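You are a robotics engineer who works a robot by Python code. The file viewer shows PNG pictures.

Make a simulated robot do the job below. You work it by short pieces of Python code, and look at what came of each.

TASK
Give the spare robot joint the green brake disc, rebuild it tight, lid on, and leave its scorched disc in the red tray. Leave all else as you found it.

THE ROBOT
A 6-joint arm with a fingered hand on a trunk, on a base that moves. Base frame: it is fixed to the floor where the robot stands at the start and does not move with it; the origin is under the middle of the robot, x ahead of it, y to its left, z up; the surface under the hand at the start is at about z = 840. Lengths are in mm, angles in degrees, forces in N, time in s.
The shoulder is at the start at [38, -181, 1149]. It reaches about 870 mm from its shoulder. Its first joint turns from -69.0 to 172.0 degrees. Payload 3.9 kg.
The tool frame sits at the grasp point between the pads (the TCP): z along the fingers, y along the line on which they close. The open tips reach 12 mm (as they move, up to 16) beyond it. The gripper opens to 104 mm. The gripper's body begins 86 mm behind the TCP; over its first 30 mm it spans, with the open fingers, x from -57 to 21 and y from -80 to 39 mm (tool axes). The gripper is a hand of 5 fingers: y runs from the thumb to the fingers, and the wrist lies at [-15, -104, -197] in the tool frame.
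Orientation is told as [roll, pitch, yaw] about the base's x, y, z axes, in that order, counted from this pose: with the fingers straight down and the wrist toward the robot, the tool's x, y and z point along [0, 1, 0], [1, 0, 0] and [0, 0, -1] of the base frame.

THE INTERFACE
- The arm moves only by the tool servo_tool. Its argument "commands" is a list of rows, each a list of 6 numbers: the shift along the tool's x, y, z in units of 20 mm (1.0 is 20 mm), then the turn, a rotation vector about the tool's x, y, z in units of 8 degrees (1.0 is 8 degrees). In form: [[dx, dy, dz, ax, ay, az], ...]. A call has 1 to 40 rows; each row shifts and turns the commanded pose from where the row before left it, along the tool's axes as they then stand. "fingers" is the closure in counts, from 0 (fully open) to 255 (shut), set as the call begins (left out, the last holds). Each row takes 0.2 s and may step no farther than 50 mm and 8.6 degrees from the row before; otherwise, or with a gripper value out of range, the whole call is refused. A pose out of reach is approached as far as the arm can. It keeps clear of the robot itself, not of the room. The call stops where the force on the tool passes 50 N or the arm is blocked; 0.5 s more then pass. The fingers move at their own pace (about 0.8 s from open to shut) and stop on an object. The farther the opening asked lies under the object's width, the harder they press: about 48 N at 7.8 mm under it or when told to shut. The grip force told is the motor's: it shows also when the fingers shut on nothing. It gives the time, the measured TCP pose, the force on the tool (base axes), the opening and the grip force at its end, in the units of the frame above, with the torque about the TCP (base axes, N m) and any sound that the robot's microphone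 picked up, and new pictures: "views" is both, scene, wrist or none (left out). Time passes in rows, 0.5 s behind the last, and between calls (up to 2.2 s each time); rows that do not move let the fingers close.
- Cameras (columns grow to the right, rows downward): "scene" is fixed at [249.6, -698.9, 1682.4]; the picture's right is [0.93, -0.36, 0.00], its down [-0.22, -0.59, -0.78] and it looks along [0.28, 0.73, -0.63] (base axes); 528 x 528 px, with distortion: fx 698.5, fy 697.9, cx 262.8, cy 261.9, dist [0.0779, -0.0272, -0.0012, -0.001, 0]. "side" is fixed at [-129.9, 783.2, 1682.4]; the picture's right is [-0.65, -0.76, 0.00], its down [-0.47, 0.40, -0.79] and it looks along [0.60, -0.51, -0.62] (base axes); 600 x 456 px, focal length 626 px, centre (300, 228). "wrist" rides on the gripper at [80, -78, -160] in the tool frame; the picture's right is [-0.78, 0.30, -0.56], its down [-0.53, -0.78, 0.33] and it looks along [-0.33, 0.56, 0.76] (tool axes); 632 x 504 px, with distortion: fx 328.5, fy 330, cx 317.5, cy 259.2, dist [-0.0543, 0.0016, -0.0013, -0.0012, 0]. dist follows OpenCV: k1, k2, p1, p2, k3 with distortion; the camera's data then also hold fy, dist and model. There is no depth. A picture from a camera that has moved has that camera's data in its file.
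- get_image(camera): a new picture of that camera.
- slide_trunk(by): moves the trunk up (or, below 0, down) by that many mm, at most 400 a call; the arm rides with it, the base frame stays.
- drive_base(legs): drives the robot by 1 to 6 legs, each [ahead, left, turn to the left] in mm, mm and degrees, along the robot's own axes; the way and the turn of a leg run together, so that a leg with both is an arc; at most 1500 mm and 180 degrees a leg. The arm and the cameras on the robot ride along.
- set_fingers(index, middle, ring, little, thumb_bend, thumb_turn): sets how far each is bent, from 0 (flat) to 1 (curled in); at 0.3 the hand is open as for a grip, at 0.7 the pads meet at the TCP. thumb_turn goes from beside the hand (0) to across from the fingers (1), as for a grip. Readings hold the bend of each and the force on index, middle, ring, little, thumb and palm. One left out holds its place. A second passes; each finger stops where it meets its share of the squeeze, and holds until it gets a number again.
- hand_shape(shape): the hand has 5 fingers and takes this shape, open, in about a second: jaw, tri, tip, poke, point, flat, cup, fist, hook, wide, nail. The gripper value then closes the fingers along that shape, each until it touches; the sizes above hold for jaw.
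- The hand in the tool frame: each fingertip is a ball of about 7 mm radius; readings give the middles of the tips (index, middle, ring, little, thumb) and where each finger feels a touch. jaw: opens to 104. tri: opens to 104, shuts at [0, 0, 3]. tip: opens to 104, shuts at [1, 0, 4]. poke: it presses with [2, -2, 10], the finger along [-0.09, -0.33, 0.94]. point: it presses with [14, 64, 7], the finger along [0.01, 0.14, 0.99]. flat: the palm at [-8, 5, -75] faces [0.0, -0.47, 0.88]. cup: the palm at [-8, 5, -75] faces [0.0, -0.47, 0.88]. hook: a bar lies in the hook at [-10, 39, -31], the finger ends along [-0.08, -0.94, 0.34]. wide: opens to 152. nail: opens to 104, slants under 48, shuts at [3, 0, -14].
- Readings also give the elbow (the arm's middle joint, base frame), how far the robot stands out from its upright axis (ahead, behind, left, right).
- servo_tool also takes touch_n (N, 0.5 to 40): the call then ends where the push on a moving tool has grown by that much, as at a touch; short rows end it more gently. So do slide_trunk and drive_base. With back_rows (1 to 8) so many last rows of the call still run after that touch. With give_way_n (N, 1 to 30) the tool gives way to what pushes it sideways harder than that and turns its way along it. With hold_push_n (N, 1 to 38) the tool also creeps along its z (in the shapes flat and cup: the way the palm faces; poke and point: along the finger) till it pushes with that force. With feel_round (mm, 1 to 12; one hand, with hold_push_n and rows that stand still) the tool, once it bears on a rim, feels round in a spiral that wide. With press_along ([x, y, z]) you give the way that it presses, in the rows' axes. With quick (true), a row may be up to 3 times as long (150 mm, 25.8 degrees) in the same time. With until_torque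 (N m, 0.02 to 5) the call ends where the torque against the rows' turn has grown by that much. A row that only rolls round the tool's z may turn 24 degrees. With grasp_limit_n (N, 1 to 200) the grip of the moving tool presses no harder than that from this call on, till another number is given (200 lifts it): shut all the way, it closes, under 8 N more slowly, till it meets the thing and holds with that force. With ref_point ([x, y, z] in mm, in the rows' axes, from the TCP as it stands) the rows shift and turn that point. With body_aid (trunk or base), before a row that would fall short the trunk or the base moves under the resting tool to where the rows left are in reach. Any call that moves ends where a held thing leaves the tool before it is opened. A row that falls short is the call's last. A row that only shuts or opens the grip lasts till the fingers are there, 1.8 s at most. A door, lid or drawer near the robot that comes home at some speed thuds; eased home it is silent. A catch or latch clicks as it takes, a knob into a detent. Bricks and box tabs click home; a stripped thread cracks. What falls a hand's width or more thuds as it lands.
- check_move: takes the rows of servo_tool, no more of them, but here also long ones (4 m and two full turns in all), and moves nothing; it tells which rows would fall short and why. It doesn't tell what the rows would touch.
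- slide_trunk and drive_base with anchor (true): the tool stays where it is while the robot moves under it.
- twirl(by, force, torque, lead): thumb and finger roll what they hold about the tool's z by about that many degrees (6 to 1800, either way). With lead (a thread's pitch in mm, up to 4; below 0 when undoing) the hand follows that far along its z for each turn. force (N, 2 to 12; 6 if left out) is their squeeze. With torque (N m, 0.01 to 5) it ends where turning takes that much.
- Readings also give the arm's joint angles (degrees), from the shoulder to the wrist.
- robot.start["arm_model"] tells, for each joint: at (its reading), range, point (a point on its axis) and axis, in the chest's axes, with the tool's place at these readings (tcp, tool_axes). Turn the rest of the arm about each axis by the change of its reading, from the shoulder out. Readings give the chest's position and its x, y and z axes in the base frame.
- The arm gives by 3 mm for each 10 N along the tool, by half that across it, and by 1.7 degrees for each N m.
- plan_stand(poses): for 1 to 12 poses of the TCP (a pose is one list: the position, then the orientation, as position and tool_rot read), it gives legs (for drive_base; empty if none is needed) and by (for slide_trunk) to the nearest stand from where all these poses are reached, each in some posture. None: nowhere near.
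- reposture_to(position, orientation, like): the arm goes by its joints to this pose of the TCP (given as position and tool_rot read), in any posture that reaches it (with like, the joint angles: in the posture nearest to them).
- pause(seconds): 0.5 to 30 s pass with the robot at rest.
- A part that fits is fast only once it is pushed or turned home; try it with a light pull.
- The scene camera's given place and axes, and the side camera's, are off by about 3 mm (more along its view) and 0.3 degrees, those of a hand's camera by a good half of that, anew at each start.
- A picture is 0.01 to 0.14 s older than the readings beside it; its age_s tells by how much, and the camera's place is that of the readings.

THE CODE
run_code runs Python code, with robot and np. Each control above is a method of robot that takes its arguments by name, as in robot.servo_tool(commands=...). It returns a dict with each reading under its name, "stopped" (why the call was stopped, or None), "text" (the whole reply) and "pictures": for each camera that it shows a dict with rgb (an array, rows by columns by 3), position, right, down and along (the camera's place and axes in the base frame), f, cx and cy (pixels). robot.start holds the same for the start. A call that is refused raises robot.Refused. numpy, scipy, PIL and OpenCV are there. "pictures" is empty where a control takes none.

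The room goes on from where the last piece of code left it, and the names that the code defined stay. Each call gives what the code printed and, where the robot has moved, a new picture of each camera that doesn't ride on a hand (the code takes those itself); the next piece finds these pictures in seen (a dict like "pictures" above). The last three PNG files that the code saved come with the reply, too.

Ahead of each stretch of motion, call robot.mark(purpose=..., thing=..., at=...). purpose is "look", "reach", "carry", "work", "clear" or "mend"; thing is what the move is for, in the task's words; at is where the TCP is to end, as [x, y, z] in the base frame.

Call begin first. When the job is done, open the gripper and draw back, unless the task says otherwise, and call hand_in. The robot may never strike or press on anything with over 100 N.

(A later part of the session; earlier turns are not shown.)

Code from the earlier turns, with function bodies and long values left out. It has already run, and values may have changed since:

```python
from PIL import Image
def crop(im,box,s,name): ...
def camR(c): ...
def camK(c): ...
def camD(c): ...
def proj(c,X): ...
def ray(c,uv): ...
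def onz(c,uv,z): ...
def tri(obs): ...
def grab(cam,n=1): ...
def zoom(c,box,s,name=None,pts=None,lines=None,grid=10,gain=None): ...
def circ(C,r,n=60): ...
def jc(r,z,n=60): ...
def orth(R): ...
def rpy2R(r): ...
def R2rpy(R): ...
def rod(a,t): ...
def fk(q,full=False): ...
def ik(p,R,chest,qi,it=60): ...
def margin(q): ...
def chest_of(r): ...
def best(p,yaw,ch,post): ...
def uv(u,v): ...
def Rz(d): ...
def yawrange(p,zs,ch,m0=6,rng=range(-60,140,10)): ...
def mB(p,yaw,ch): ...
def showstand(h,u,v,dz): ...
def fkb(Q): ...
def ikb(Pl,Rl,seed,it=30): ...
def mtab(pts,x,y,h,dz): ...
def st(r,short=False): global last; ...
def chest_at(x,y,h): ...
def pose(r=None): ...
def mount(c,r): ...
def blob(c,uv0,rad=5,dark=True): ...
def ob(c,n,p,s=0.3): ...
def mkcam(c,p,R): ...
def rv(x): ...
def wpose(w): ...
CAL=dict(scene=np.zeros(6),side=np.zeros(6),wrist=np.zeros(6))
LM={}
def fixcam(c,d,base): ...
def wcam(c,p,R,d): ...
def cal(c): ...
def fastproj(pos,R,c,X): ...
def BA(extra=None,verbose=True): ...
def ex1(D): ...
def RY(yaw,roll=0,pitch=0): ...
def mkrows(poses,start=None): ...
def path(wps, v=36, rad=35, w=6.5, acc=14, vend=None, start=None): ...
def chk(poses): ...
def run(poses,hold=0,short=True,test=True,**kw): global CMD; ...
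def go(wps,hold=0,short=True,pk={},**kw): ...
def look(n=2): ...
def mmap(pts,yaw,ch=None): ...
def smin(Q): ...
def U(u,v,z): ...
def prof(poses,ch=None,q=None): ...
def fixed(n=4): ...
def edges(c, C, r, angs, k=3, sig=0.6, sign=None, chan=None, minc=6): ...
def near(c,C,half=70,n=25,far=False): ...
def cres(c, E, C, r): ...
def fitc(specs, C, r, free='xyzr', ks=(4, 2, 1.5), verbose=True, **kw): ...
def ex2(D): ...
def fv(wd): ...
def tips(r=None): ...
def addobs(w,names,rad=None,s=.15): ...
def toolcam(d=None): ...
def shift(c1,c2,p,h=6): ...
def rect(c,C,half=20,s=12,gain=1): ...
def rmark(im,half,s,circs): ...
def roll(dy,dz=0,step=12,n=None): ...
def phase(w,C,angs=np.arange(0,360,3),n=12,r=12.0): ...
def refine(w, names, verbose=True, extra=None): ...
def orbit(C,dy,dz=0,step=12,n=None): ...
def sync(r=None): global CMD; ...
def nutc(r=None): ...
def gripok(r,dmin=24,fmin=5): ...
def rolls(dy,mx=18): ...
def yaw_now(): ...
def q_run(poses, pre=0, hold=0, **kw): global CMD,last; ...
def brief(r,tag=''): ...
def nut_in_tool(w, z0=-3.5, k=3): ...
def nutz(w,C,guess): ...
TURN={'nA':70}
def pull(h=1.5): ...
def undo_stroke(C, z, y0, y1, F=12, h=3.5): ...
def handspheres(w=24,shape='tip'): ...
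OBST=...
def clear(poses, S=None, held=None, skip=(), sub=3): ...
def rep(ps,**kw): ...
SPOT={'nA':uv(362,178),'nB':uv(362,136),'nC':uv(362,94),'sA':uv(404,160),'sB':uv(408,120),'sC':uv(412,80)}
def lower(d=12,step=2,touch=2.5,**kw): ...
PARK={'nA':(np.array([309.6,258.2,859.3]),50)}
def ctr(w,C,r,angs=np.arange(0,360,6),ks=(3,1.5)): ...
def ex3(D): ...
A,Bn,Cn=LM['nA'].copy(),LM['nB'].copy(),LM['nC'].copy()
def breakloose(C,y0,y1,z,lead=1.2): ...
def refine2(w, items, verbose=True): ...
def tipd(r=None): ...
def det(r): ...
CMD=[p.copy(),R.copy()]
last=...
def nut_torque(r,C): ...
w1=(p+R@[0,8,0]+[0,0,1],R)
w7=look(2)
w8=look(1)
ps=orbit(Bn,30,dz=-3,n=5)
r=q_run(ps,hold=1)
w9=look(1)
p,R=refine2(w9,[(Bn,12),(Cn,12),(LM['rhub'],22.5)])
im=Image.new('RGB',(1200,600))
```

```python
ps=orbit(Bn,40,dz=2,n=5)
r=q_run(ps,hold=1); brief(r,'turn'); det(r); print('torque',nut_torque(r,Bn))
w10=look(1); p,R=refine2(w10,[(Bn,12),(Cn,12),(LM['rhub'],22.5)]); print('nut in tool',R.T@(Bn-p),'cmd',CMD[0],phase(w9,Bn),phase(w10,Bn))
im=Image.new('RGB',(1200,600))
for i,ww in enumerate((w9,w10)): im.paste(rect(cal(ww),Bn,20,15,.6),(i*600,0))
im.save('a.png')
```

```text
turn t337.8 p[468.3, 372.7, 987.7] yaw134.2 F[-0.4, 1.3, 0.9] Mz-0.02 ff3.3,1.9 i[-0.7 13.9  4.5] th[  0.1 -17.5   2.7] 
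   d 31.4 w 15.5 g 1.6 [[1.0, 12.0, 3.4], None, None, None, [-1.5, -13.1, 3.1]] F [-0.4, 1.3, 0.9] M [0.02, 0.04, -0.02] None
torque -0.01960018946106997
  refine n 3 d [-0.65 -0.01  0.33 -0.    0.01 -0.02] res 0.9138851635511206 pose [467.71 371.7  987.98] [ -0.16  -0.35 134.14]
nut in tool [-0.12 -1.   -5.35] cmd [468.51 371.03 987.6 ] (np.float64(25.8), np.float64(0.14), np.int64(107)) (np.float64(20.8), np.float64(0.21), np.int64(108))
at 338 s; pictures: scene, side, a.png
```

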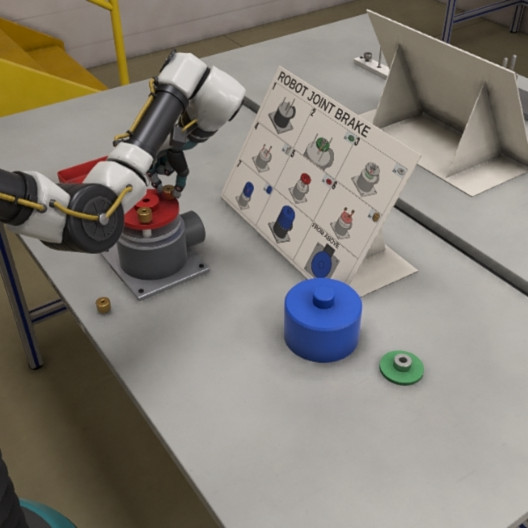

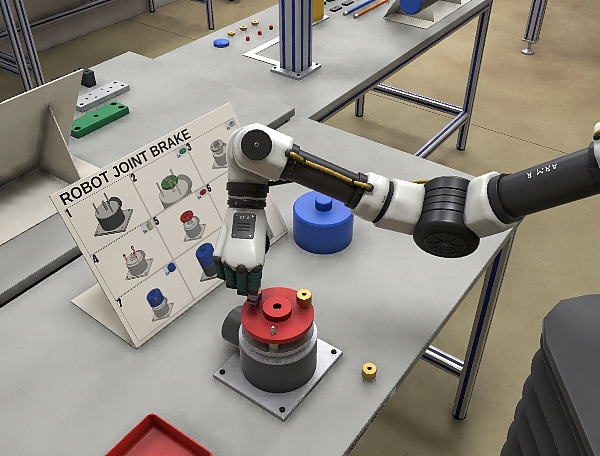

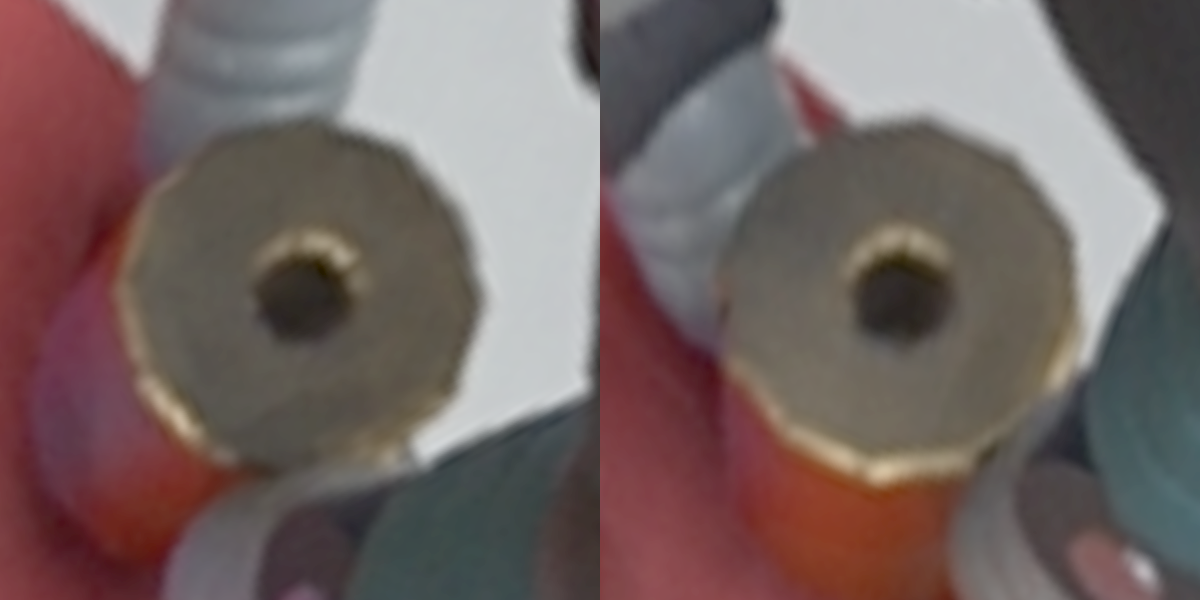

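```python
TURN['nB']=100
CB=Bn[:2]+[0.2,-0.2]
ok=True
while TURN['nB']<1180:
    z=989.3+TURN['nB']/360*1.25
    y0=58 if TURN['nB']<850 else 48
    r=undo_stroke(CB,z,y0,136,h=0); TURN['nB']+=136-y0
    if r is None or r['finger forces'][0]<5: ok=False; break
print(TURN,ok)
w=look(1); p,R=refine2(w,[(Cn,12),(LM['rhub'],22.5)]); print('top',fitc([(cal(w),np.arange(0,360,4))],[Bn[0],Bn[1],997.5],11.9,free='zr',ks=(3,1.5),verbose=False))
zoom(w,(260,265,360,365),6,'a.png',gain=.6)
```

```text
turn t343.2 p[467.3, 370.9, 991.1] yaw136.1 F[-0.8, 1.3, -0.5] Mz-0.07 ff11.5,10.1 i[-0.4 16.   4. ] th[  1.7 -17.6   2.8] 
turn t348.7 p[468.6, 371.1, 990.0] yaw136.2 F[-1.3, 1.7, -0.5] Mz-0.03 ff11.4,9.7 i[ 0.8 15.8  4.4] th[  0.6 -16.6   2.1] 
turn t354.2 p[467.6, 370.8, 991.8] yaw136.0 F[-1.1, 1.6, 0.5] Mz-0.02 ff10.9,9.0 i[ 0.5 15.5  4.7] th[  0.9 -18.2   2.9] 
turn t359.6 p[469.0, 372.0, 991.5] yaw136.0 F[-1.0, 1.2, 3.1] Mz-0.03 ff13.1,11.6 i[-0.1 14.8  4. ] th[  1.4 -17.2   2.8] 
turn t365.0 p[469.5, 371.5, 992.6] yaw136.0 F[-0.6, 2.6, -0.1] Mz-0.06 ff5.9,3.9 i[ 0.8 15.5  4. ] th[  0.9 -17.1   3.6] 
turn t370.2 p[470.3, 371.3, 992.7] yaw136.2 F[-0.3, 2.4, 1.6] Mz0.01 ff11.6,10.3 i[ 0.1 16.1  4.3] th[  0.3 -16.7   2.1] 
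turn t375.6 p[469.3, 372.4, 992.8] yaw136.2 F[-0.4, 3.8, 0.1] Mz-0.04 ff11.9,9.5 i[ 1.2 14.5  3.4] th[  1.5 -17.1   2. ] 
turn t381.0 p[469.8, 371.0, 993.2] yaw136.1 F[-0.1, 1.5, 1.4] Mz-0.02 ff12.6,10.7 i[-0.4 15.5  3.8] th[  0.2 -16.2   2.8] 
turn t386.6 p[469.8, 371.1, 993.1] yaw136.1 F[-1.0, 0.3, -0.5] Mz-0.01 ff11.2,10.0 i[-0.4 16.9  3.8] th[  0.7 -15.6   3.4] 
turn t392.5 p[469.3, 371.0, 992.8] yaw136.1 F[-0.8, 1.2, 0.3] Mz-0.04 ff11.9,10.3 i[-0.3 16.9  3.5] th[ -0.6 -17.7   2.9] 
turn t398.1 p[468.6, 372.1, 993.5] yaw136.3 F[1.5, 0.6, -0.2] Mz-0.05 ff10.3,11.4 i[ 1.6 15.6  4.2] th[  0.3 -16.2   2.7] 
turn t403.6 p[469.3, 370.7, 995.1] yaw136.3 F[2.3, 0.0, 0.4] Mz0.01 ff10.1,11.7 i[ 1.  15.6  4. ] th[ -0.1 -16.9   3.5] 
turn t409.0 p[469.0, 370.8, 994.1] yaw135.9 F[1.0, -0.2, 0.2] Mz-0.03 ff10.2,10.6 i[-0.6 16.5  3. ] th[  0.  -16.    2.4] 
turn t414.4 p[469.1, 371.2, 995.6] yaw136.2 F[-2.1, 0.7, 0.1] Mz-0.03 ff11.0,10.6 i[-0.9 16.8  4.7] th[  0.4 -16.2   2.6] 
{'nA': 1527, 'nB': 1232} True
  refine n 2 d [-0.33 -0.22  0.24 -0.    0.   -0.01] res 0.6233001915398161 pose [469.05 370.95 994.98] [ -0.22  -0.12 136.16]
top [468.51 371.03 996.74  12.12]
at 414 s; pictures: scene, side, a.png
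```

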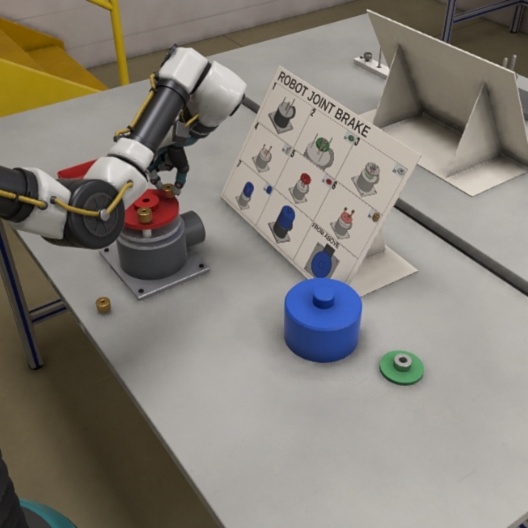

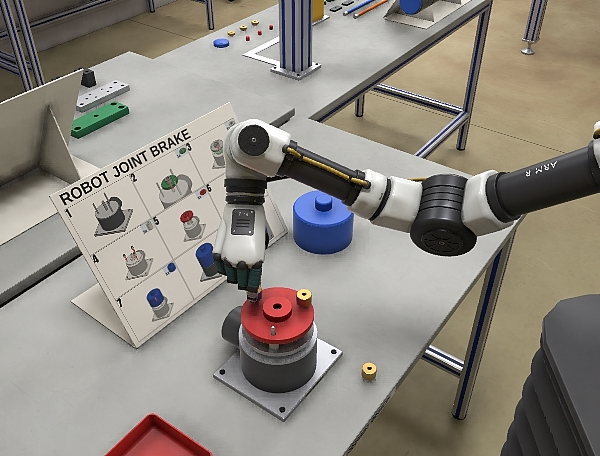

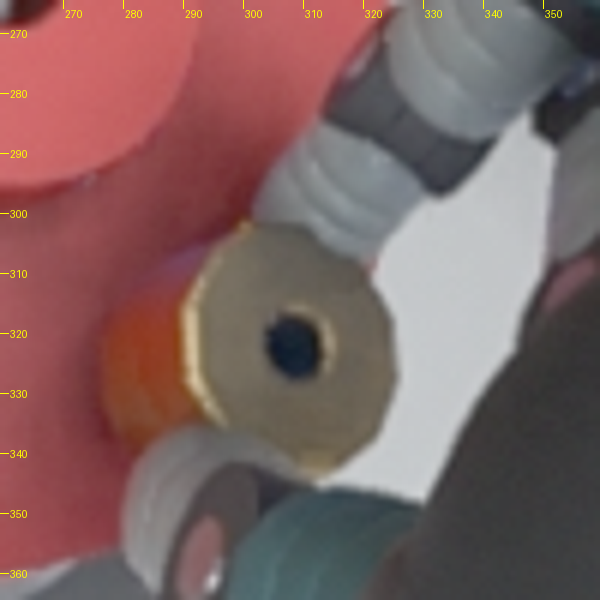

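```python
off=False
for k in range(7):
    z=988.5+min(TURN['nB'],1480)/360*1.25
    y0=42; last_=TURN['nB']+136-y0>1430
    r=undo_stroke(CB,z,y0,136,h=3.5 if last_ else 0); TURN['nB']+=136-y0
    if r is None: break
    if last_ and r['mean force'][2]>-1.6: off=True; break
print(TURN,off)
w=look(1); zoom(w,(260,265,360,365),6,'a.png',gain=.6)
s=SPOT['nB']; OBST.pop('nB',None); OBST['stB']=(*Bn[:2],3,988.5)
s0=(CMD[0]+[0,0,6],CMD[1]); s1=(CMD[0]+[0,0,13],CMD[1])
ps=[s0,s1]+path([(CMD[0]+[0,0,22],128),(U(520,160,1020),95),(U(420,140,935),55),([*s,895],50),([*s,865],50)],rad=[6,45,35,10],v=34,w=8,start=s1,vend=6)
pr=rep(ps,held=(12,17),skip=('stB',)); print(robot.check_move(commands=mkrows(ps))['text'][:200])
```

```text
turn t420.8 p[469.2, 371.5, 994.8] yaw135.7 F[2.0, 0.8, 1.6] Mz-0.03 ff10.3,10.8 i[ 1.1 16.2  3.3] th[ -0.1 -16.7   2.9] 
turn t426.5 p[468.3, 372.0, 994.4] yaw136.2 F[-0.5, 2.5, 0.5] Mz-0.01 ff11.9,9.7 i[-0.2 15.5  3.9] th[  0.4 -17.    2.5] 
turn t432.7 p[469.1, 370.3, 996.6] yaw135.9 F[-1.25, 0.69, -4.69] Mz0.01 ff12.2,10.6 i[-0.1 16.   4.4] th[  1.  -16.4   2.3] 
turn t439.6 p[470.1, 371.5, 996.5] yaw135.8 F[-1.53, 0.0, -1.22] Mz0.02 ff11.5,10.6 i[ 0.7 14.6  4.3] th[  0.2 -16.8   3.3] 
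{'nA': 1527, 'nB': 1608} True
rows 18 margin 3.0 smin 38.0 dq 13.0 [(5.0, 'nC', [406.0, 250.0, 964.0]), (8.6, 'stack', [469.0, 371.0, 999.0]), (10.9, 'hub', [469.0, 371.0, 1013.0]), (15.0, 'pA', [319.0, 218.0, 867.0])]
every row is in reach
fingertips at the last pose, as now bent (base frame): [[330.0, 229.0, 862.0], [325.0, 211.0, 925.0], [336.0, 198.0, 931.0], [345.0, 190.0, 937.0], [309.0, 204.0, 863.0]]
at 440 s; pictures: scene, side, a.png
```

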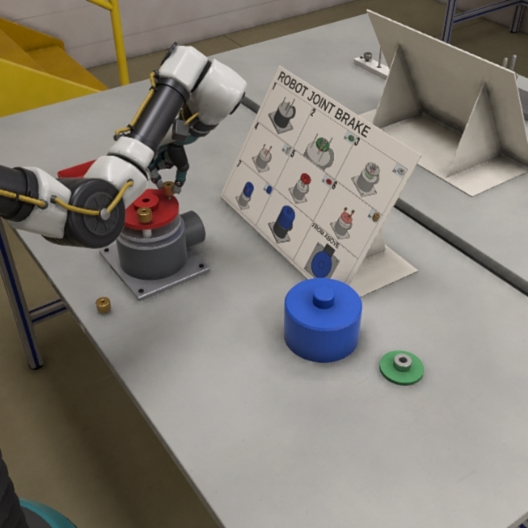

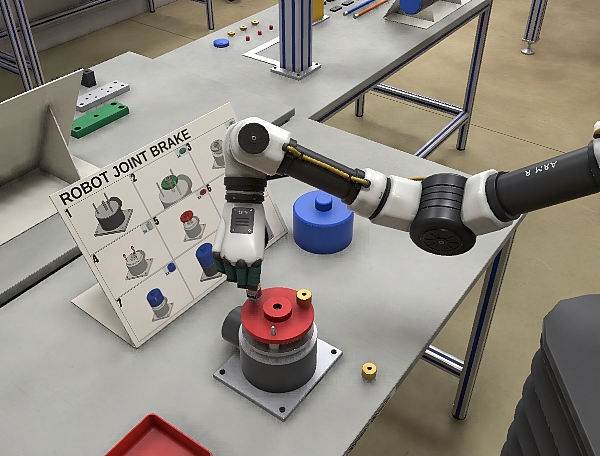

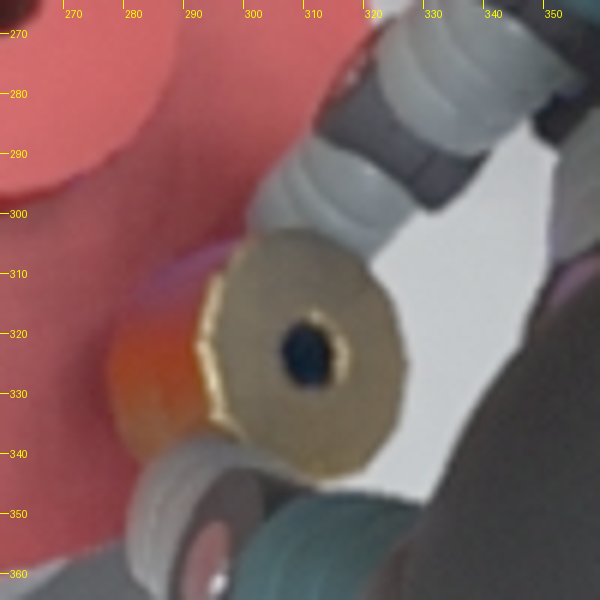

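```python
robot.mark(purpose='carry',thing='second brass nut',at=[*map(float,s.round()),859])
r=q_run([(CMD[0]+[0,0,4.5*(i+1)],CMD[1]) for i in range(3)],touch_n=6); brief(r,'lift')
if gripok(r):
    ps=path([(CMD[0]+[0,0,8],128),(U(535,150,1020),95),(U(435,112,940),55),([*s,895],50),([*s,865],50)],rad=[6,45,35,10],v=34,w=8,vend=6)
    pr=rep(ps,held=(12,17),skip=('stB',))
    if pr[:,4].min()>25:
        r=run(ps,hold=1)
        if gripok(r): r=lower(12)
w=look(1); zoom(w,(200,200,400,400),4,'a.png',gain=.6,grid=20)
```

```text
lift t440.9 p[468.9, 371.4, 1012.3] yaw135.7 F[0.2, 0.2, -1.1] Mz0.0 ff11.4,11.2 i[ 0.7 14.6  4.3] th[  0.2 -16.8   3.3] 
rows 17 margin 4.0 smin 18.0 dq 18.0 [(10.9, 'hub', [469.0, 371.0, 1013.0]), (15.0, 'pA', [319.0, 218.0, 867.0]), (20.9, 'stack', [469.0, 371.0, 1011.0]), (29.9, 'nC', [426.0, 232.0, 967.0])]
at 441 s; pictures: scene, side, a.png
```

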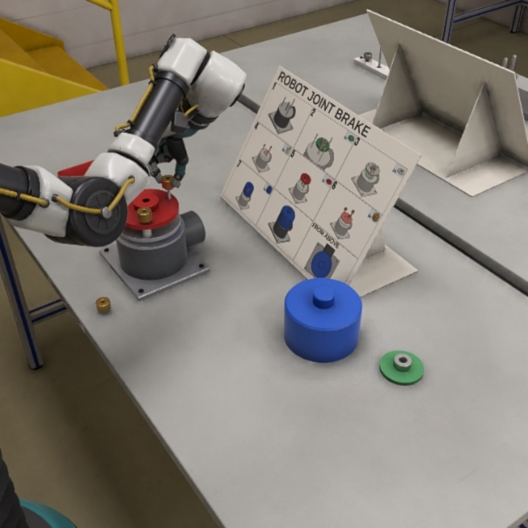

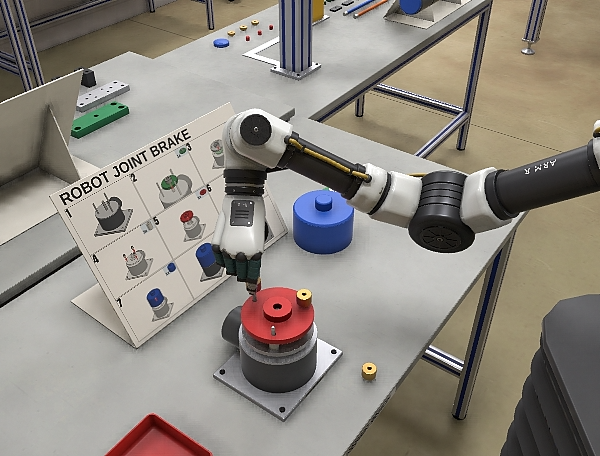

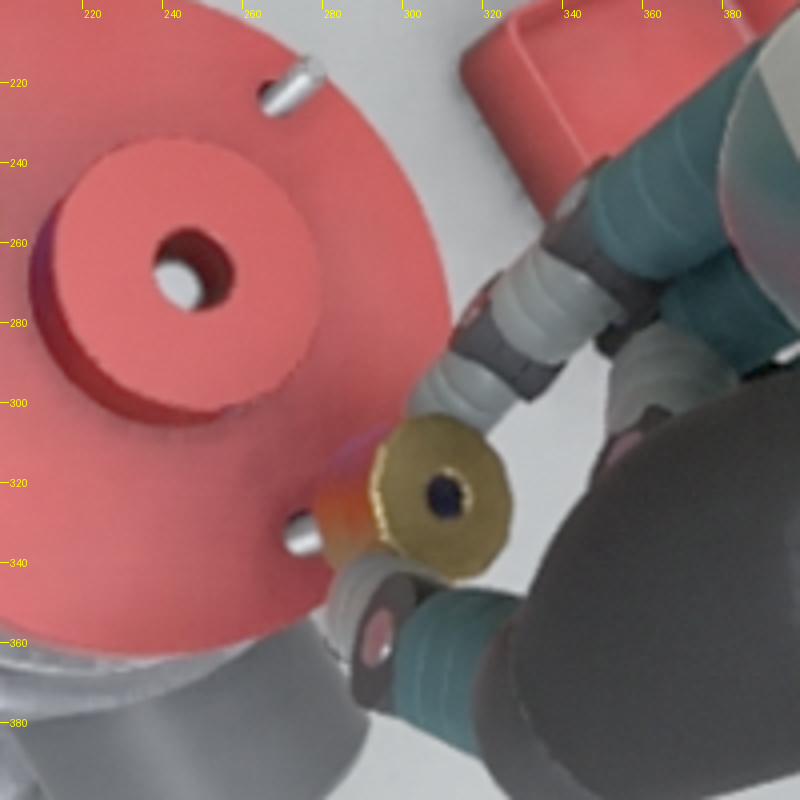

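```python
cands=[[(CMD[0]+[0,0,16],125),(U(420,235,1030),75),(U(372,150,930),52),([*s,895],50),([*s,865],50)],
       [(CMD[0]+[0,0,6],128),(U(535,160,1010),90),(U(440,120,915),55),([*s,892],50),([*s,865],50)]]
best_=None
for c_ in cands:
    ps=path(c_,rad=[8,45,35,10],v=34,w=8,vend=6); pr=rep(ps,held=(12,17),skip=('stB',)); cl=clear(ps,held=(12,17),skip=('stB','hub'))[0][0]
    sc=min(pr[:,4].min()/35,cl/12,pr[:,3].min()/4)
    if best_ is None or sc>best_[0]: best_=(sc,ps)
print(best_[0])
if best_[0]>0.85:
    r=run(best_[1],hold=1)
    if gripok(r): r=lower(12)
w=look(1); zoom(w,(200,200,400,400),4,'a.png',gain=.6,grid=20)
```

```text
rows 17 margin 4.0 smin 43.0 dq 11.0 [(10.9, 'hub', [469.0, 371.0, 1013.0]), (15.0, 'pA', [319.0, 218.0, 867.0]), (16.6, 'nC', [378.0, 335.0, 1027.0]), (21.2, 'stack', [469.0, 371.0, 1012.0])]
rows 16 margin 4.0 smin 46.0 dq 13.0 [(10.9, 'hub', [469.0, 371.0, 1012.0]), (13.7, 'stack', [427.0, 242.0, 947.0]), (15.0, 'pA', [319.0, 218.0, 867.0]), (19.9, 'nC', [405.0, 229.0, 927.0])]
1.0
t445.3 pos[321.3, 217.0, 867.6] rot[-0.1, -0.1, 49.9] F[0.5, -0.4, -1.5] M[-0.02, 0.0, 0.0] w14.9 g11.7
   touch: [[0.3, 11.4, 3.8], None, None, None, [-0.4, -11.6, 3.5]]
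   joints allow a turn about the tool's z of: [30.0, -120.0]
   stops so far: 1, the hardest at 61 N
   cmd [319.49 217.87 865.  ] [ 0.  0. 50.] d [ 1.81 -0.87  2.6 ]
t447.0 pos[319.6, 217.9, 859.2] rot[-0.1, -0.1, 49.9] F[0.9, 0.3, -0.2] M[0.01, -0.04, 0.0] w14.8 g11.7 STOP:stopped in row 6: the force on the tool changed by as much as was asked; the commanded pose now lies on the row's line, as far along as the tool got
   touch: [[0.0, 10.5, 4.3], None, None, None, [-0.3, -12.1, 2.8]]
   joints allow a turn about the tool's z of: [30.0, -120.0]
   stops so far: 1, the hardest at 61 N
   stopped in row 6: the force on the tool changed by as much as was asked; the commanded pose now lies on the row's line, as far along as the tool got
   q[-30.1, 20.5, 0.0, 124.0, 8.8, -56.0, 14.4] ff[11.6, 0.0, 0.0, 0.0, 11.6, 0.0] tips[[0.7, 14.6, 4.3], [-8.4, -2.7, -59.2], [-25.5, -5.3, -65.1], [-37.4, -5.3, -71.6], [0.2, -16.8, 3.3]]
   text: 
   cmd [319.6 217.9 859.2] [ 0.  0. 50.] d [0. 0. 0.]
at 447 s; pictures: scene, side, a.png
```

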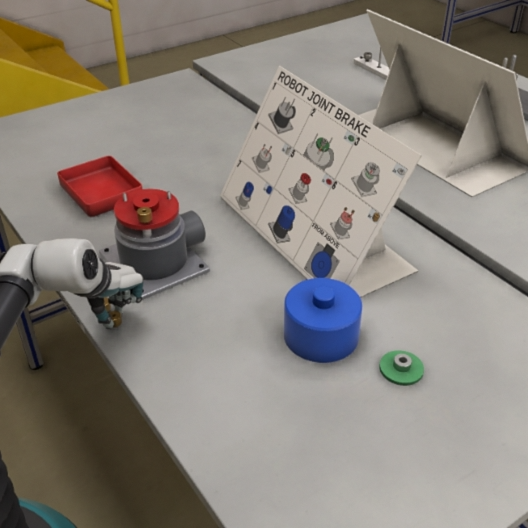

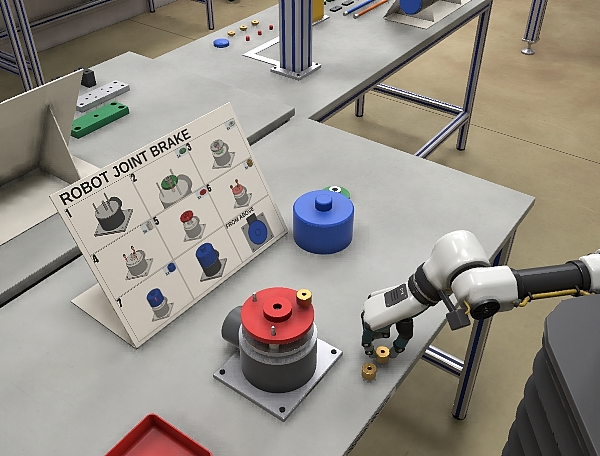

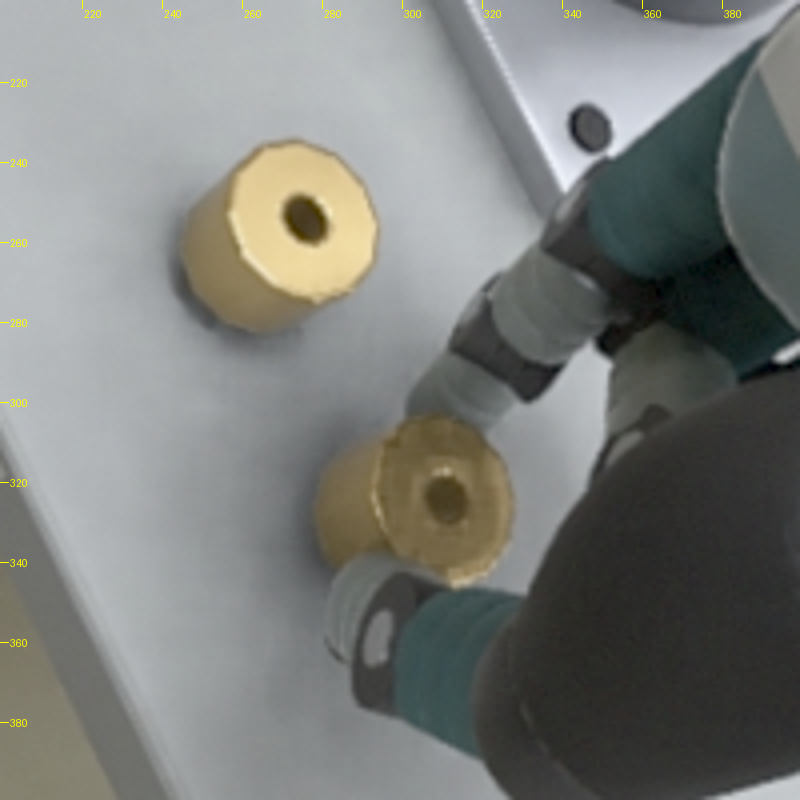

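```python
PARK['nB']=(np.array([319.6,217.9,859.2]),50); OBST['pB']=(*SPOT['nB'],12.5,863)
CMD[0]=np.array([319.5,217.9,858.8])
robot.mark(purpose='clear',thing='second brass nut',at=[*map(float,SPOT['nB'].round()),885])
r=q_run([],hold=1,fingers=fv(36)); brief(r,'open'); wpb=look(1)
robot.mark(purpose='reach',thing='third brass nut',at=[*map(float,Cn[:2].round()),989])
ps=path([(CMD[0]+[0,0,35],45),(U(385,150,960),15),(U(440,190,1022),-15),([Cn[0],Cn[1],1019],-28),([Cn[0],Cn[1],1008],-33)],rad=[20,40,25,6],v=34,w=8,vend=8)
pr=rep(ps,S=handspheres(36),skip=('pB',)); t=robot.check_move(commands=mkrows(ps))['text']; print(t[:300])
if t.startswith('every') and pr[:,4].min()>25:
    r=run(ps,hold=2)
    w=look(2); p,R=refine2(w,[(Cn,12),(LM['rhub'],22.5)]); print(phase(w,Cn)); WC=w
    zoom(cal(w),(130,130,430,430),4,'b.png',grid=20,pts=[LM[n] for n in ('s-+','s--','s++','s+-','nC','rhub','tA')]+[Bn-[0,0,5.1]],lines=[circ(Cn,12,24)])
```

```text
open t448.4 p[320.7, 215.7, 859.0] yaw49.9 F[0.1, 0.17, -0.24] Mz-0.01 ff0.1,0.0 i[-0.2 25.7  3.7] th[  0.2 -26.4   2.4] 
rows 14 margin 6.0 smin 60.0 dq 7.0 [(8.3, 'nC', [411.0, 316.0, 1008.0]), (14.5, 'pA', [320.0, 218.0, 862.0]), (22.0, 'hub', [411.0, 316.0, 1008.0]), (23.5, 'stack', [411.0, 316.0, 1008.0])]
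would fall short: row 7, 8, 9, 10, 11, 12, 13, 14 (row 7: the arm would meet the robot's body; short by 9.0 mm and 3.0 degrees; another posture of the arm reaches the last pose; with body_aid the robot looks for a place from which the rows are in reach)
fingertips at the last pose, as now bent (base
at 448 s; pictures: scene, side
```

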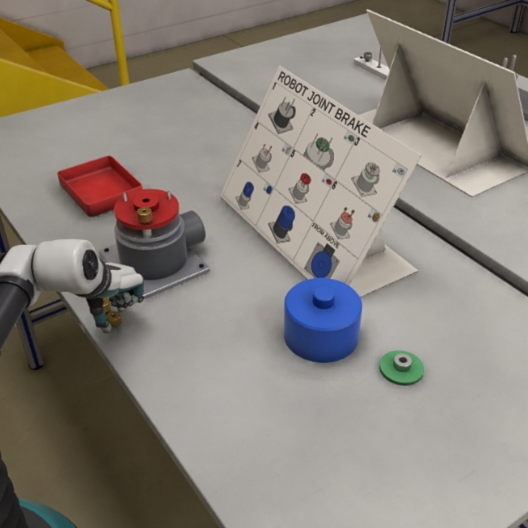

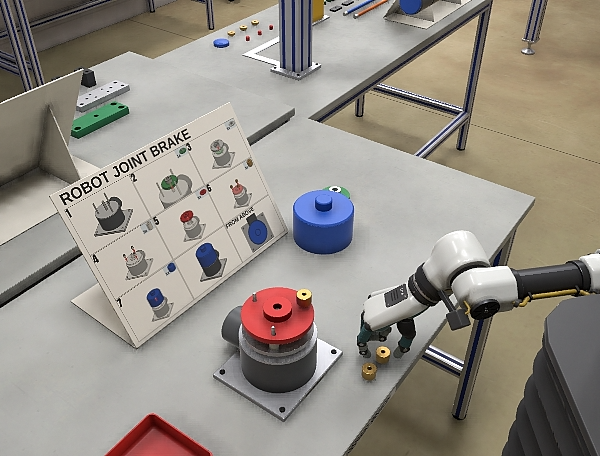

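```python
def reach(ps):
    t=robot.check_move(commands=mkrows(ps))['text']; return t.startswith('every'),t.split('\n')[0][:160]
base=[(CMD[0]+[0,0,35],50),(U(395,150,960),45),(U(450,185,1022),35),([Cn[0],Cn[1],1019],15)]
for z in (1008,989,985):
    ps=path(base+[([Cn[0],Cn[1],z],y) for y in (10,-10,-25,-35,-42)],rad=10,v=34,w=8); ok_,t=reach(ps); print(z,len(ps),t)
    if not ok_: print([round(R2rpy(R_)[2]) for p_,R_ in ps])
```

```text
1008 18 every row is in reach
989 18 every row is in reach
985 18 every row is in reach
at 448 s; pictures: scene, side
```

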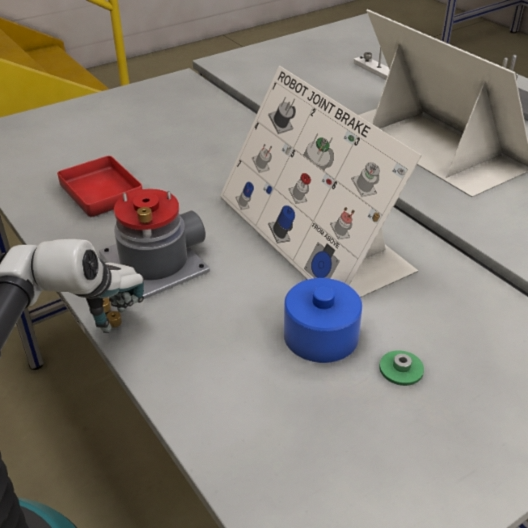

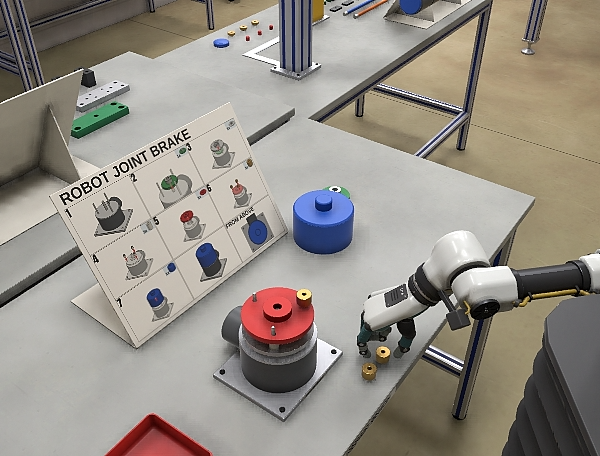

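```python
ps=path([(CMD[0]+[0,0,35],50),(U(395,145,960),42),(U(452,180,1022),25),([Cn[0],Cn[1],1019],-5),([Cn[0],Cn[1],1008],-36)],rad=[20,40,20,5],v=34,w=8,vend=10)
pr=rep(ps,S=handspheres(36),skip=('pB',)); ok_,t=reach(ps); print(t)
if ok_ and pr[:,4].min()>25:
    r=run(ps,hold=2)
    w=look(2); p,R=refine2(w,[(Cn,12),(LM['rhub'],22.5)]); print(phase(w,Cn)); WC=w
    zoom(cal(w),(130,130,430,430),4,'b.png',grid=20,pts=[LM[n] for n in ('s-+','s--','s++','s+-','nC','rhub','tA')]+[Bn-[0,0,5.1]],lines=[circ(Cn,12,24)])
```

```text
rows 16 margin 5.0 smin 45.0 dq 9.0 [(8.3, 'nC', [411.0, 316.0, 1008.0]), (14.3, 'pA', [320.0, 218.0, 862.0]), (21.1, 'hub', [411.0, 316.0, 1008.0]), (23.5, 'stack', [411.0, 316.0, 1008.0])]
every row is in reach
t452.9 pos[411.2, 316.2, 1009.1] rot[-0.1, 0.3, -35.7] F[-0.3, -0.3, -0.2] M[-0.01, 0.0, 0.01] w36.2 g0.0
   mean force: [-0.17, 0.07, 0.03]
   joints allow a turn about the tool's z of: [10.0, -180.0]
   stops so far: 1, the hardest at 61 N
   cmd [ 411.15  315.96 1008.  ] [  0.   0. -36.] d [0.05 0.24 1.1 ]
  refine n 2 d [ 0.35 -0.03  0.13  0.   -0.01 -0.02] res 2.047895340195477 pose [ 411.78  316.37 1008.47] [ -0.07   0.24 -35.67]
(np.float64(13.2), np.float64(0.19), np.int64(120))
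at 453 s; pictures: scene, side, b.png
```

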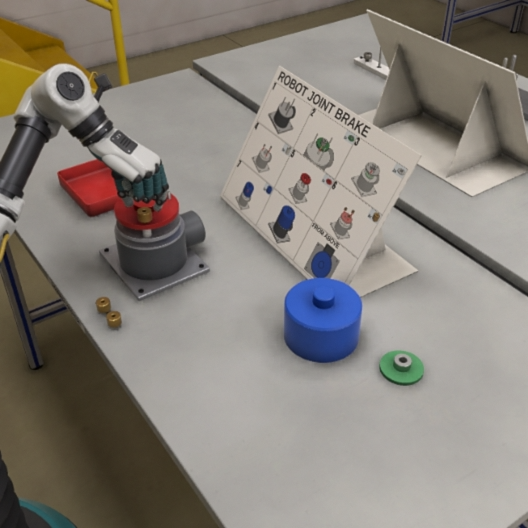

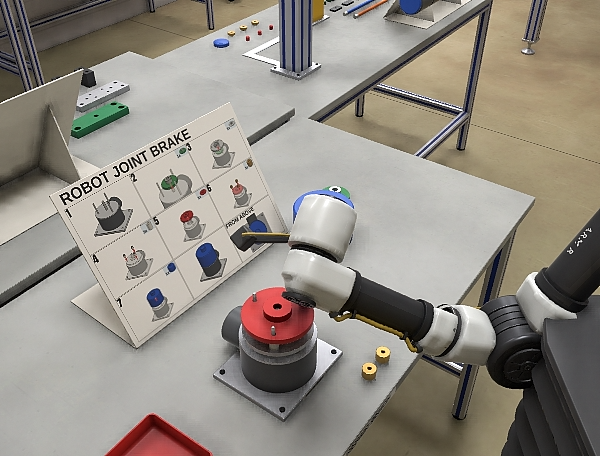

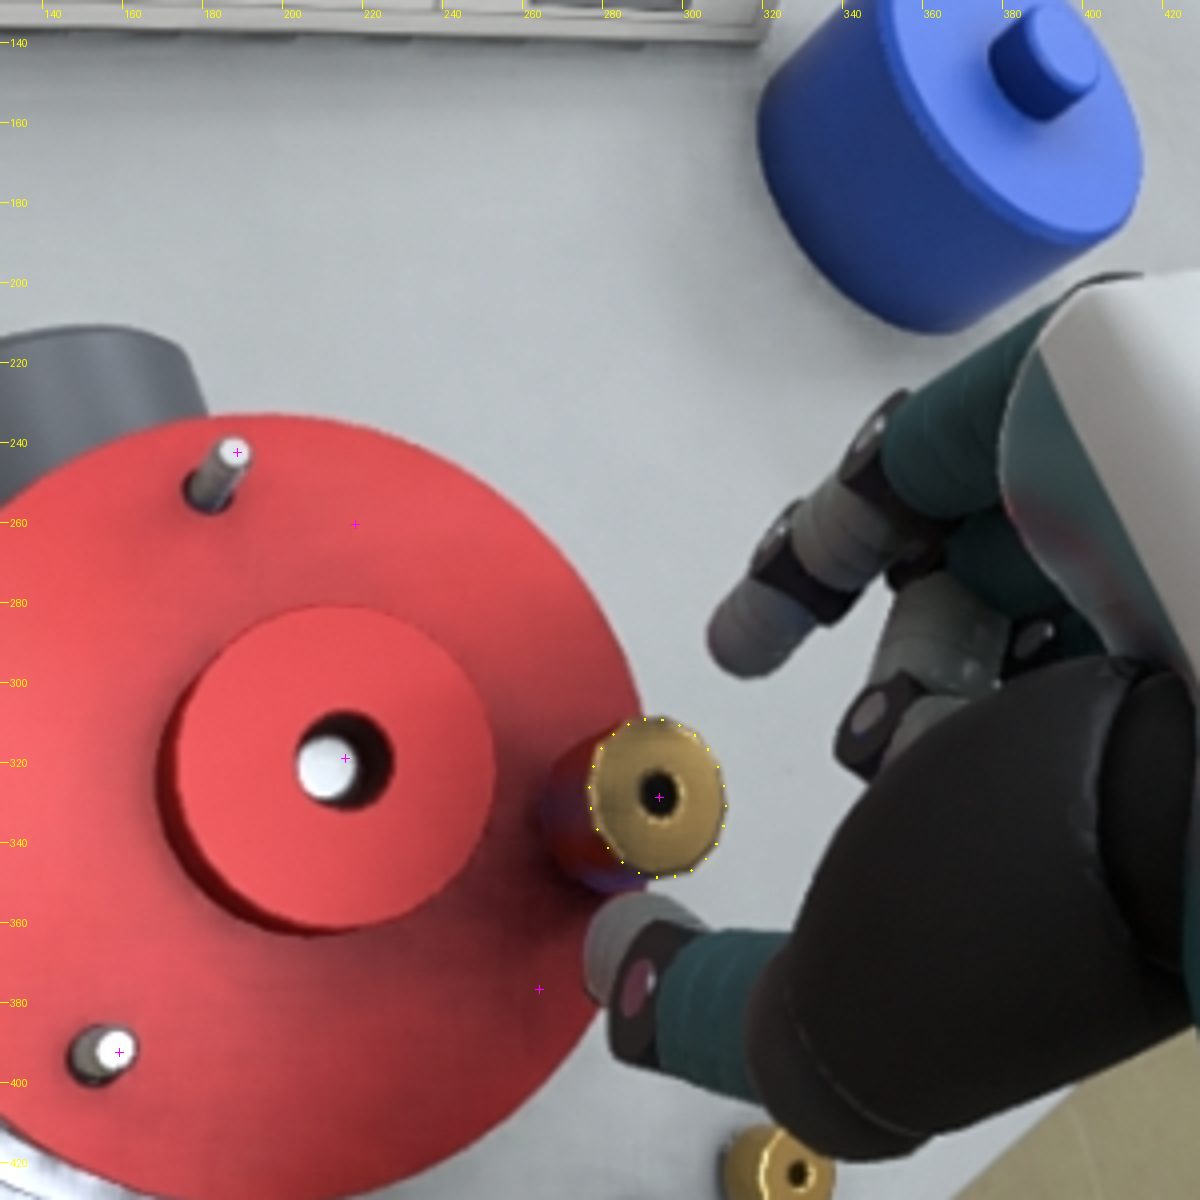

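```python
LM['tB']=Bn-[0,0,5.1]
ob(WC,'tA',blob(WC,(158.3,391.8),8,dark=False),.3); ob(WC,'tB',blob(WC,(187.7,242.3),6,dark=False),.3); ob(WC,'nC',ctr(WC,Cn,12)[0],.35)
def ex4(D): return np.r_[ex3(D),(D['tB']-D['nB'])[:2]/.15,(D['tB'][2]-D['tA'][2])/.1]
BA(ex4,verbose=False); print({n:LM[n] for n in ('nA','nB','nC','tA','tB')},CAL['wrist'],WC['pose'][0])
A,Bn,Cn=LM['nA'].copy(),LM['nB'].copy(),LM['nC'].copy()
CMD=[WC['pose'][0].copy(),WC['pose'][1].copy()]
tgt=np.array([Cn[0],Cn[1],987.5])
r=q_run(path([([tgt[0],tgt[1],1000],-38),(tgt,-38)],v=10,acc=7,vend=4,rad=4),hold=1); brief(r,'down')
robot.mark(purpose='work',thing='third brass nut',at=[*map(float,Cn[:2].round()),988])
r=q_run([],hold=1,fingers=fv(18),grasp_limit_n=3); brief(r,'light'); det(r)
wa=look(1)
if gripok(r,29):
    r=q_run(orbit(Cn,36,dz=-2,n=6),hold=1); brief(r,'turn'); det(r); print('torque',nut_torque(r,Cn))
wb=look(1); print(phase(wa,Cn),phase(wb,Cn))
im=Image.new('RGB',(1200,600))
for i,ww in enumerate((wa,wb)): im.paste(rect(cal(ww),Cn,20,15,.6),(i*600,0))
im.save('a.png')
```

```text
{'nA': array([392.25, 393.4 , 993.39]), 'nB': array([468.52, 371.12, 993.35]), 'nC': array([411.18, 316.05, 993.37]), 'tA': array([392.28, 393.52, 987.68]), 'tB': array([468.49, 371.14, 987.67])} [-1.28  3.53  1.27  0.14 -0.12  0.17] [ 411.44  316.31 1008.31]
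down t454.0 p[410.6, 315.6, 986.7] yaw-38.4 F[0.6, -0.6, -0.1] Mz-0.09 ff0.1,0.1 i[-0.1 24.7  4.5] th[  0.2 -26.4   2.4] 
light t455.4 p[410.7, 315.2, 986.6] yaw-38.4 F[-0.12, -0.33, 0.12] Mz-0.04 ff3.8,2.7 i[-0.7 15.7  4.2] th[  0.5 -18.5   3.7] 
   d 34.2 w 21.1 g 3.3 [[1.7, 11.5, 4.1], None, None, None, [-0.4, -12.5, 3.4]] F [0.8, -0.8, -0.9] M [-0.01, -0.01, -0.04] None
turn t457.0 p[410.8, 314.5, 985.6] yaw-2.1 F[2.1, -0.8, 0.9] Mz-0.02 ff4.0,2.5 i[-0.7 15.7  4.2] th[  0.5 -18.1   2.7] 
   d 33.8 w 21.0 g 3.0 [[0.9, 10.8, 3.5], None, None, None, [-0.4, -12.1, 3.4]] F [2.1, -0.8, 0.9] M [-0.01, 0.0, -0.02] None
torque -0.01644203177697932
(np.float64(15.1), np.float64(0.16), np.int64(115)) (np.float64(14.7), np.float64(0.15), np.int64(115))
at 457 s; pictures: scene, side, a.png
```

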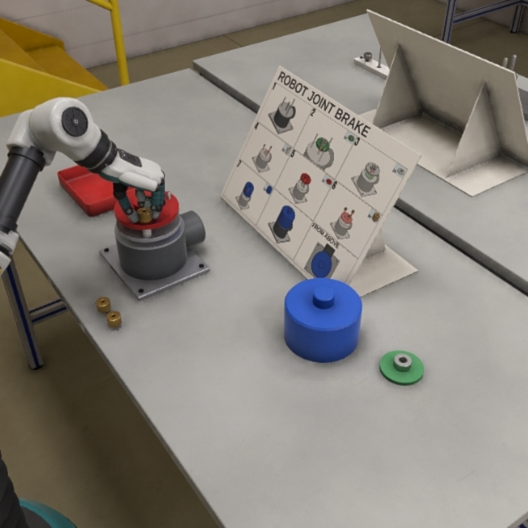

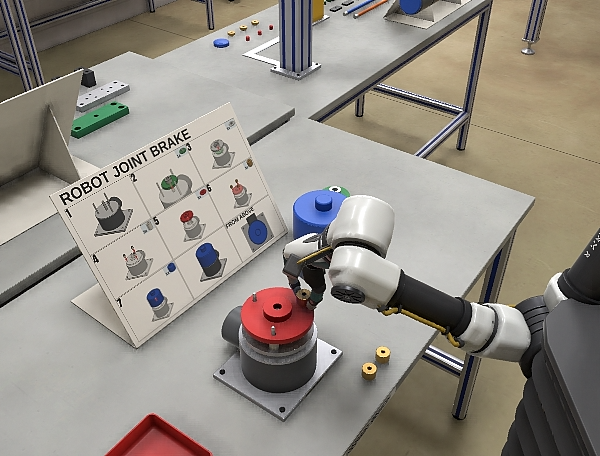

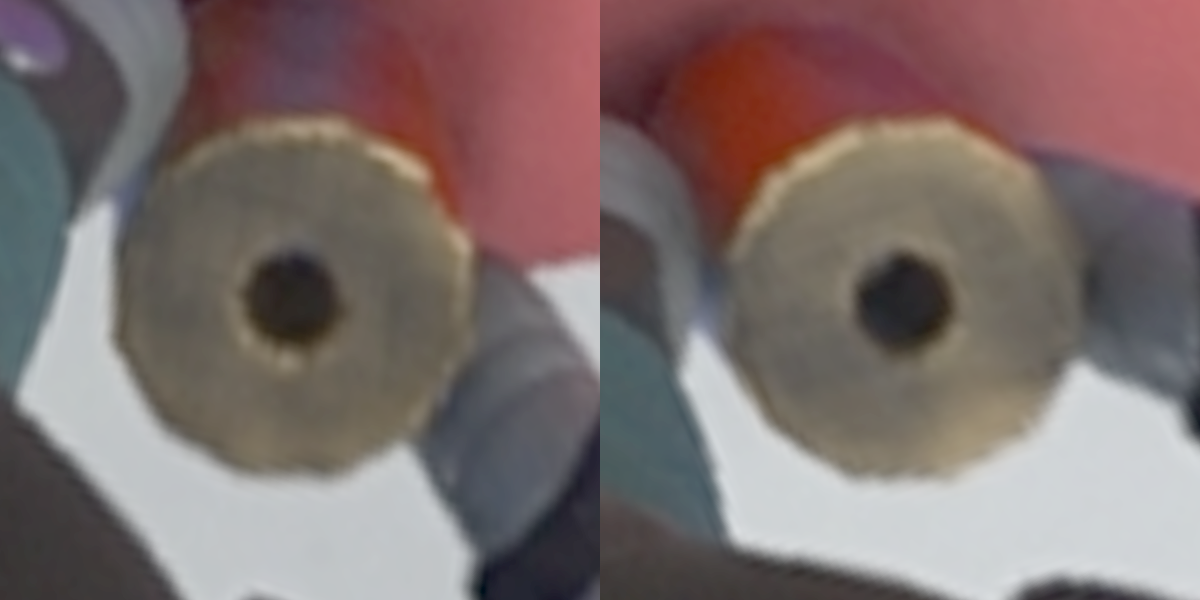

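```python
r=q_run([(CMD[0]+[0,0,1],CMD[1])],hold=1,fingers=255,grasp_limit_n=22); brief(r,'firm'); det(r)
wa=look(1)
if gripok(r,29):
    r=q_run(orbit(Cn,35,n=6),hold=1); brief(r,'turn'); det(r); print('torque',nut_torque(r,Cn))
wb=look(1); print(phase(wa,Cn),phase(wb,Cn))
im=Image.new('RGB',(1200,600))
for i,ww in enumerate((wa,wb)): im.paste(rect(cal(ww),Cn,20,15,.6),(i*600,0))
im.save('a.png')
```

```text
firm t457.8 p[410.4, 314.7, 985.9] yaw-2.4 F[1.7, -1.9, 1.5] Mz-0.07 ff21.0,19.6 i[-0.7 15.7  4.2] th[  0.7 -15.8   2.8] 
   d 31.5 w 17.7 g 22.3 [[0.9, 11.3, 4.1], None, None, None, [0.2, -11.5, 3.0]] F [1.7, -1.9, 1.5] M [0.02, -0.02, -0.07] None
turn t459.8 p[419.9, 310.1, 984.7] yaw32.4 F[21.7, -8.6, 0.6] Mz-0.13 ff21.5,10.1 i[1.2 9.8 3.2] th[-5.4  5.1 -6. ] 
   d 4.7 w 12.0 g 22.1 [[3.0, 7.2, 2.4], None, None, None, [-2.5, 4.3, -5.5]] F [21.7, -8.6, 0.6] M [0.01, -0.02, -0.13] None
torque -0.0758884109288456
(np.float64(14.4), np.float64(0.13), np.int64(119)) (np.float64(17.6), np.float64(0.12), np.int64(86))
at 460 s; pictures: scene, side, a.png
```

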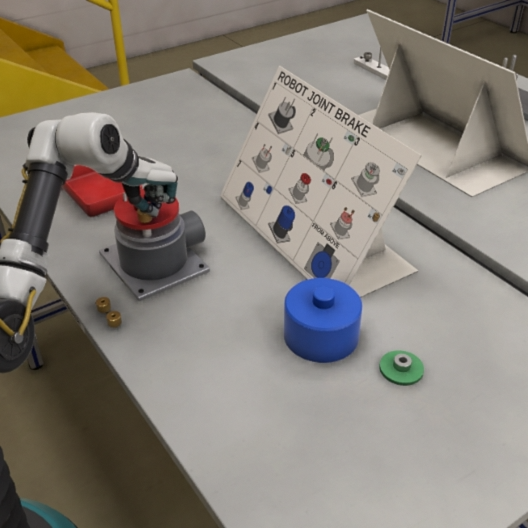

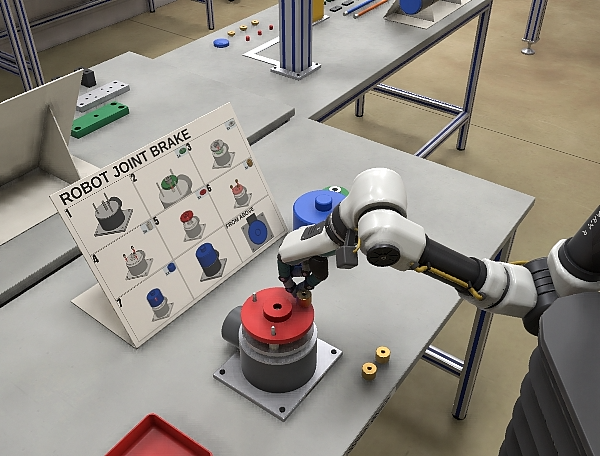

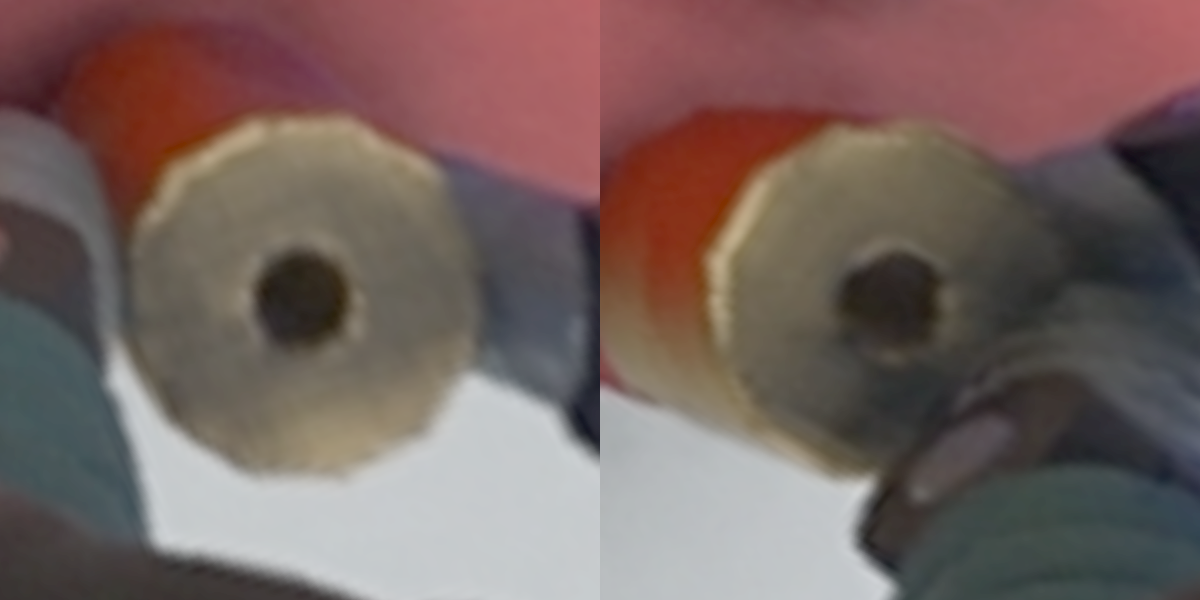

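```python
robot.mark(purpose='mend',thing='third brass nut',at=[*map(float,Cn[:2].round()),988])
p,R=CMD; pm=np.array(last['position'])
r=q_run([(np.array([pm[0]+2,pm[1]-2,987]),R)],hold=1,fingers=fv(38),grasp_limit_n=3); brief(r,'open')
tgt=np.array([Cn[0],Cn[1],988.5])+RY(-35)@[-1.5,0,0]+[0.5,0.6,0]
r=q_run(path([(np.array([Cn[0]+2,Cn[1]-1,988]),5),(tgt,-35)],v=12,acc=7,w=8,rad=3),hold=2); brief(r,'back')
wa=look(2); ex=[(LM['tA'],blob(wa,proj(cal(wa),LM['tA'])[0],8,dark=False),.3),(LM['tB'],blob(wa,proj(cal(wa),LM['tB'])[0],6,dark=False),.3),(Cn,ctr(wa,Cn,12)[0],.3)]
p,R=refine(wa,[],True,ex); print('nut in tool',R.T@(Cn-p),phase(wa,Cn),'cmd',CMD[0])
zoom(wa,(260,265,360,365),6,'a.png',gain=.6)
```

```text
open t461.4 p[426.1, 305.6, 987.0] yaw32.7 F[-0.4, 1.0, -0.4] Mz0.01 ff0.0,0.1 i[ 0.4 25.5  3.6] th[  0.3 -27.4   2.3] 
back t464.5 p[410.0, 314.8, 987.3] yaw-35.5 F[0.04, -0.06, -0.19] Mz0.02 ff0.0,0.0 i[ 0.4 25.5  3.6] th[  0.3 -27.4   2.3] 
  refine n 3 d [-0.31 -0.52  0.64 -0.   -0.    0.  ] res 0.7631290364832921 pose [411.09 314.53 987.56] [  0.19  -0.22 -35.5 ]
nut in tool [ 1.31 -0.79 -5.82] (np.float64(14.8), np.float64(0.14), np.int64(118)) cmd [410.82 315.42 988.5 ]
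at 465 s; pictures: scene, side, a.png
```

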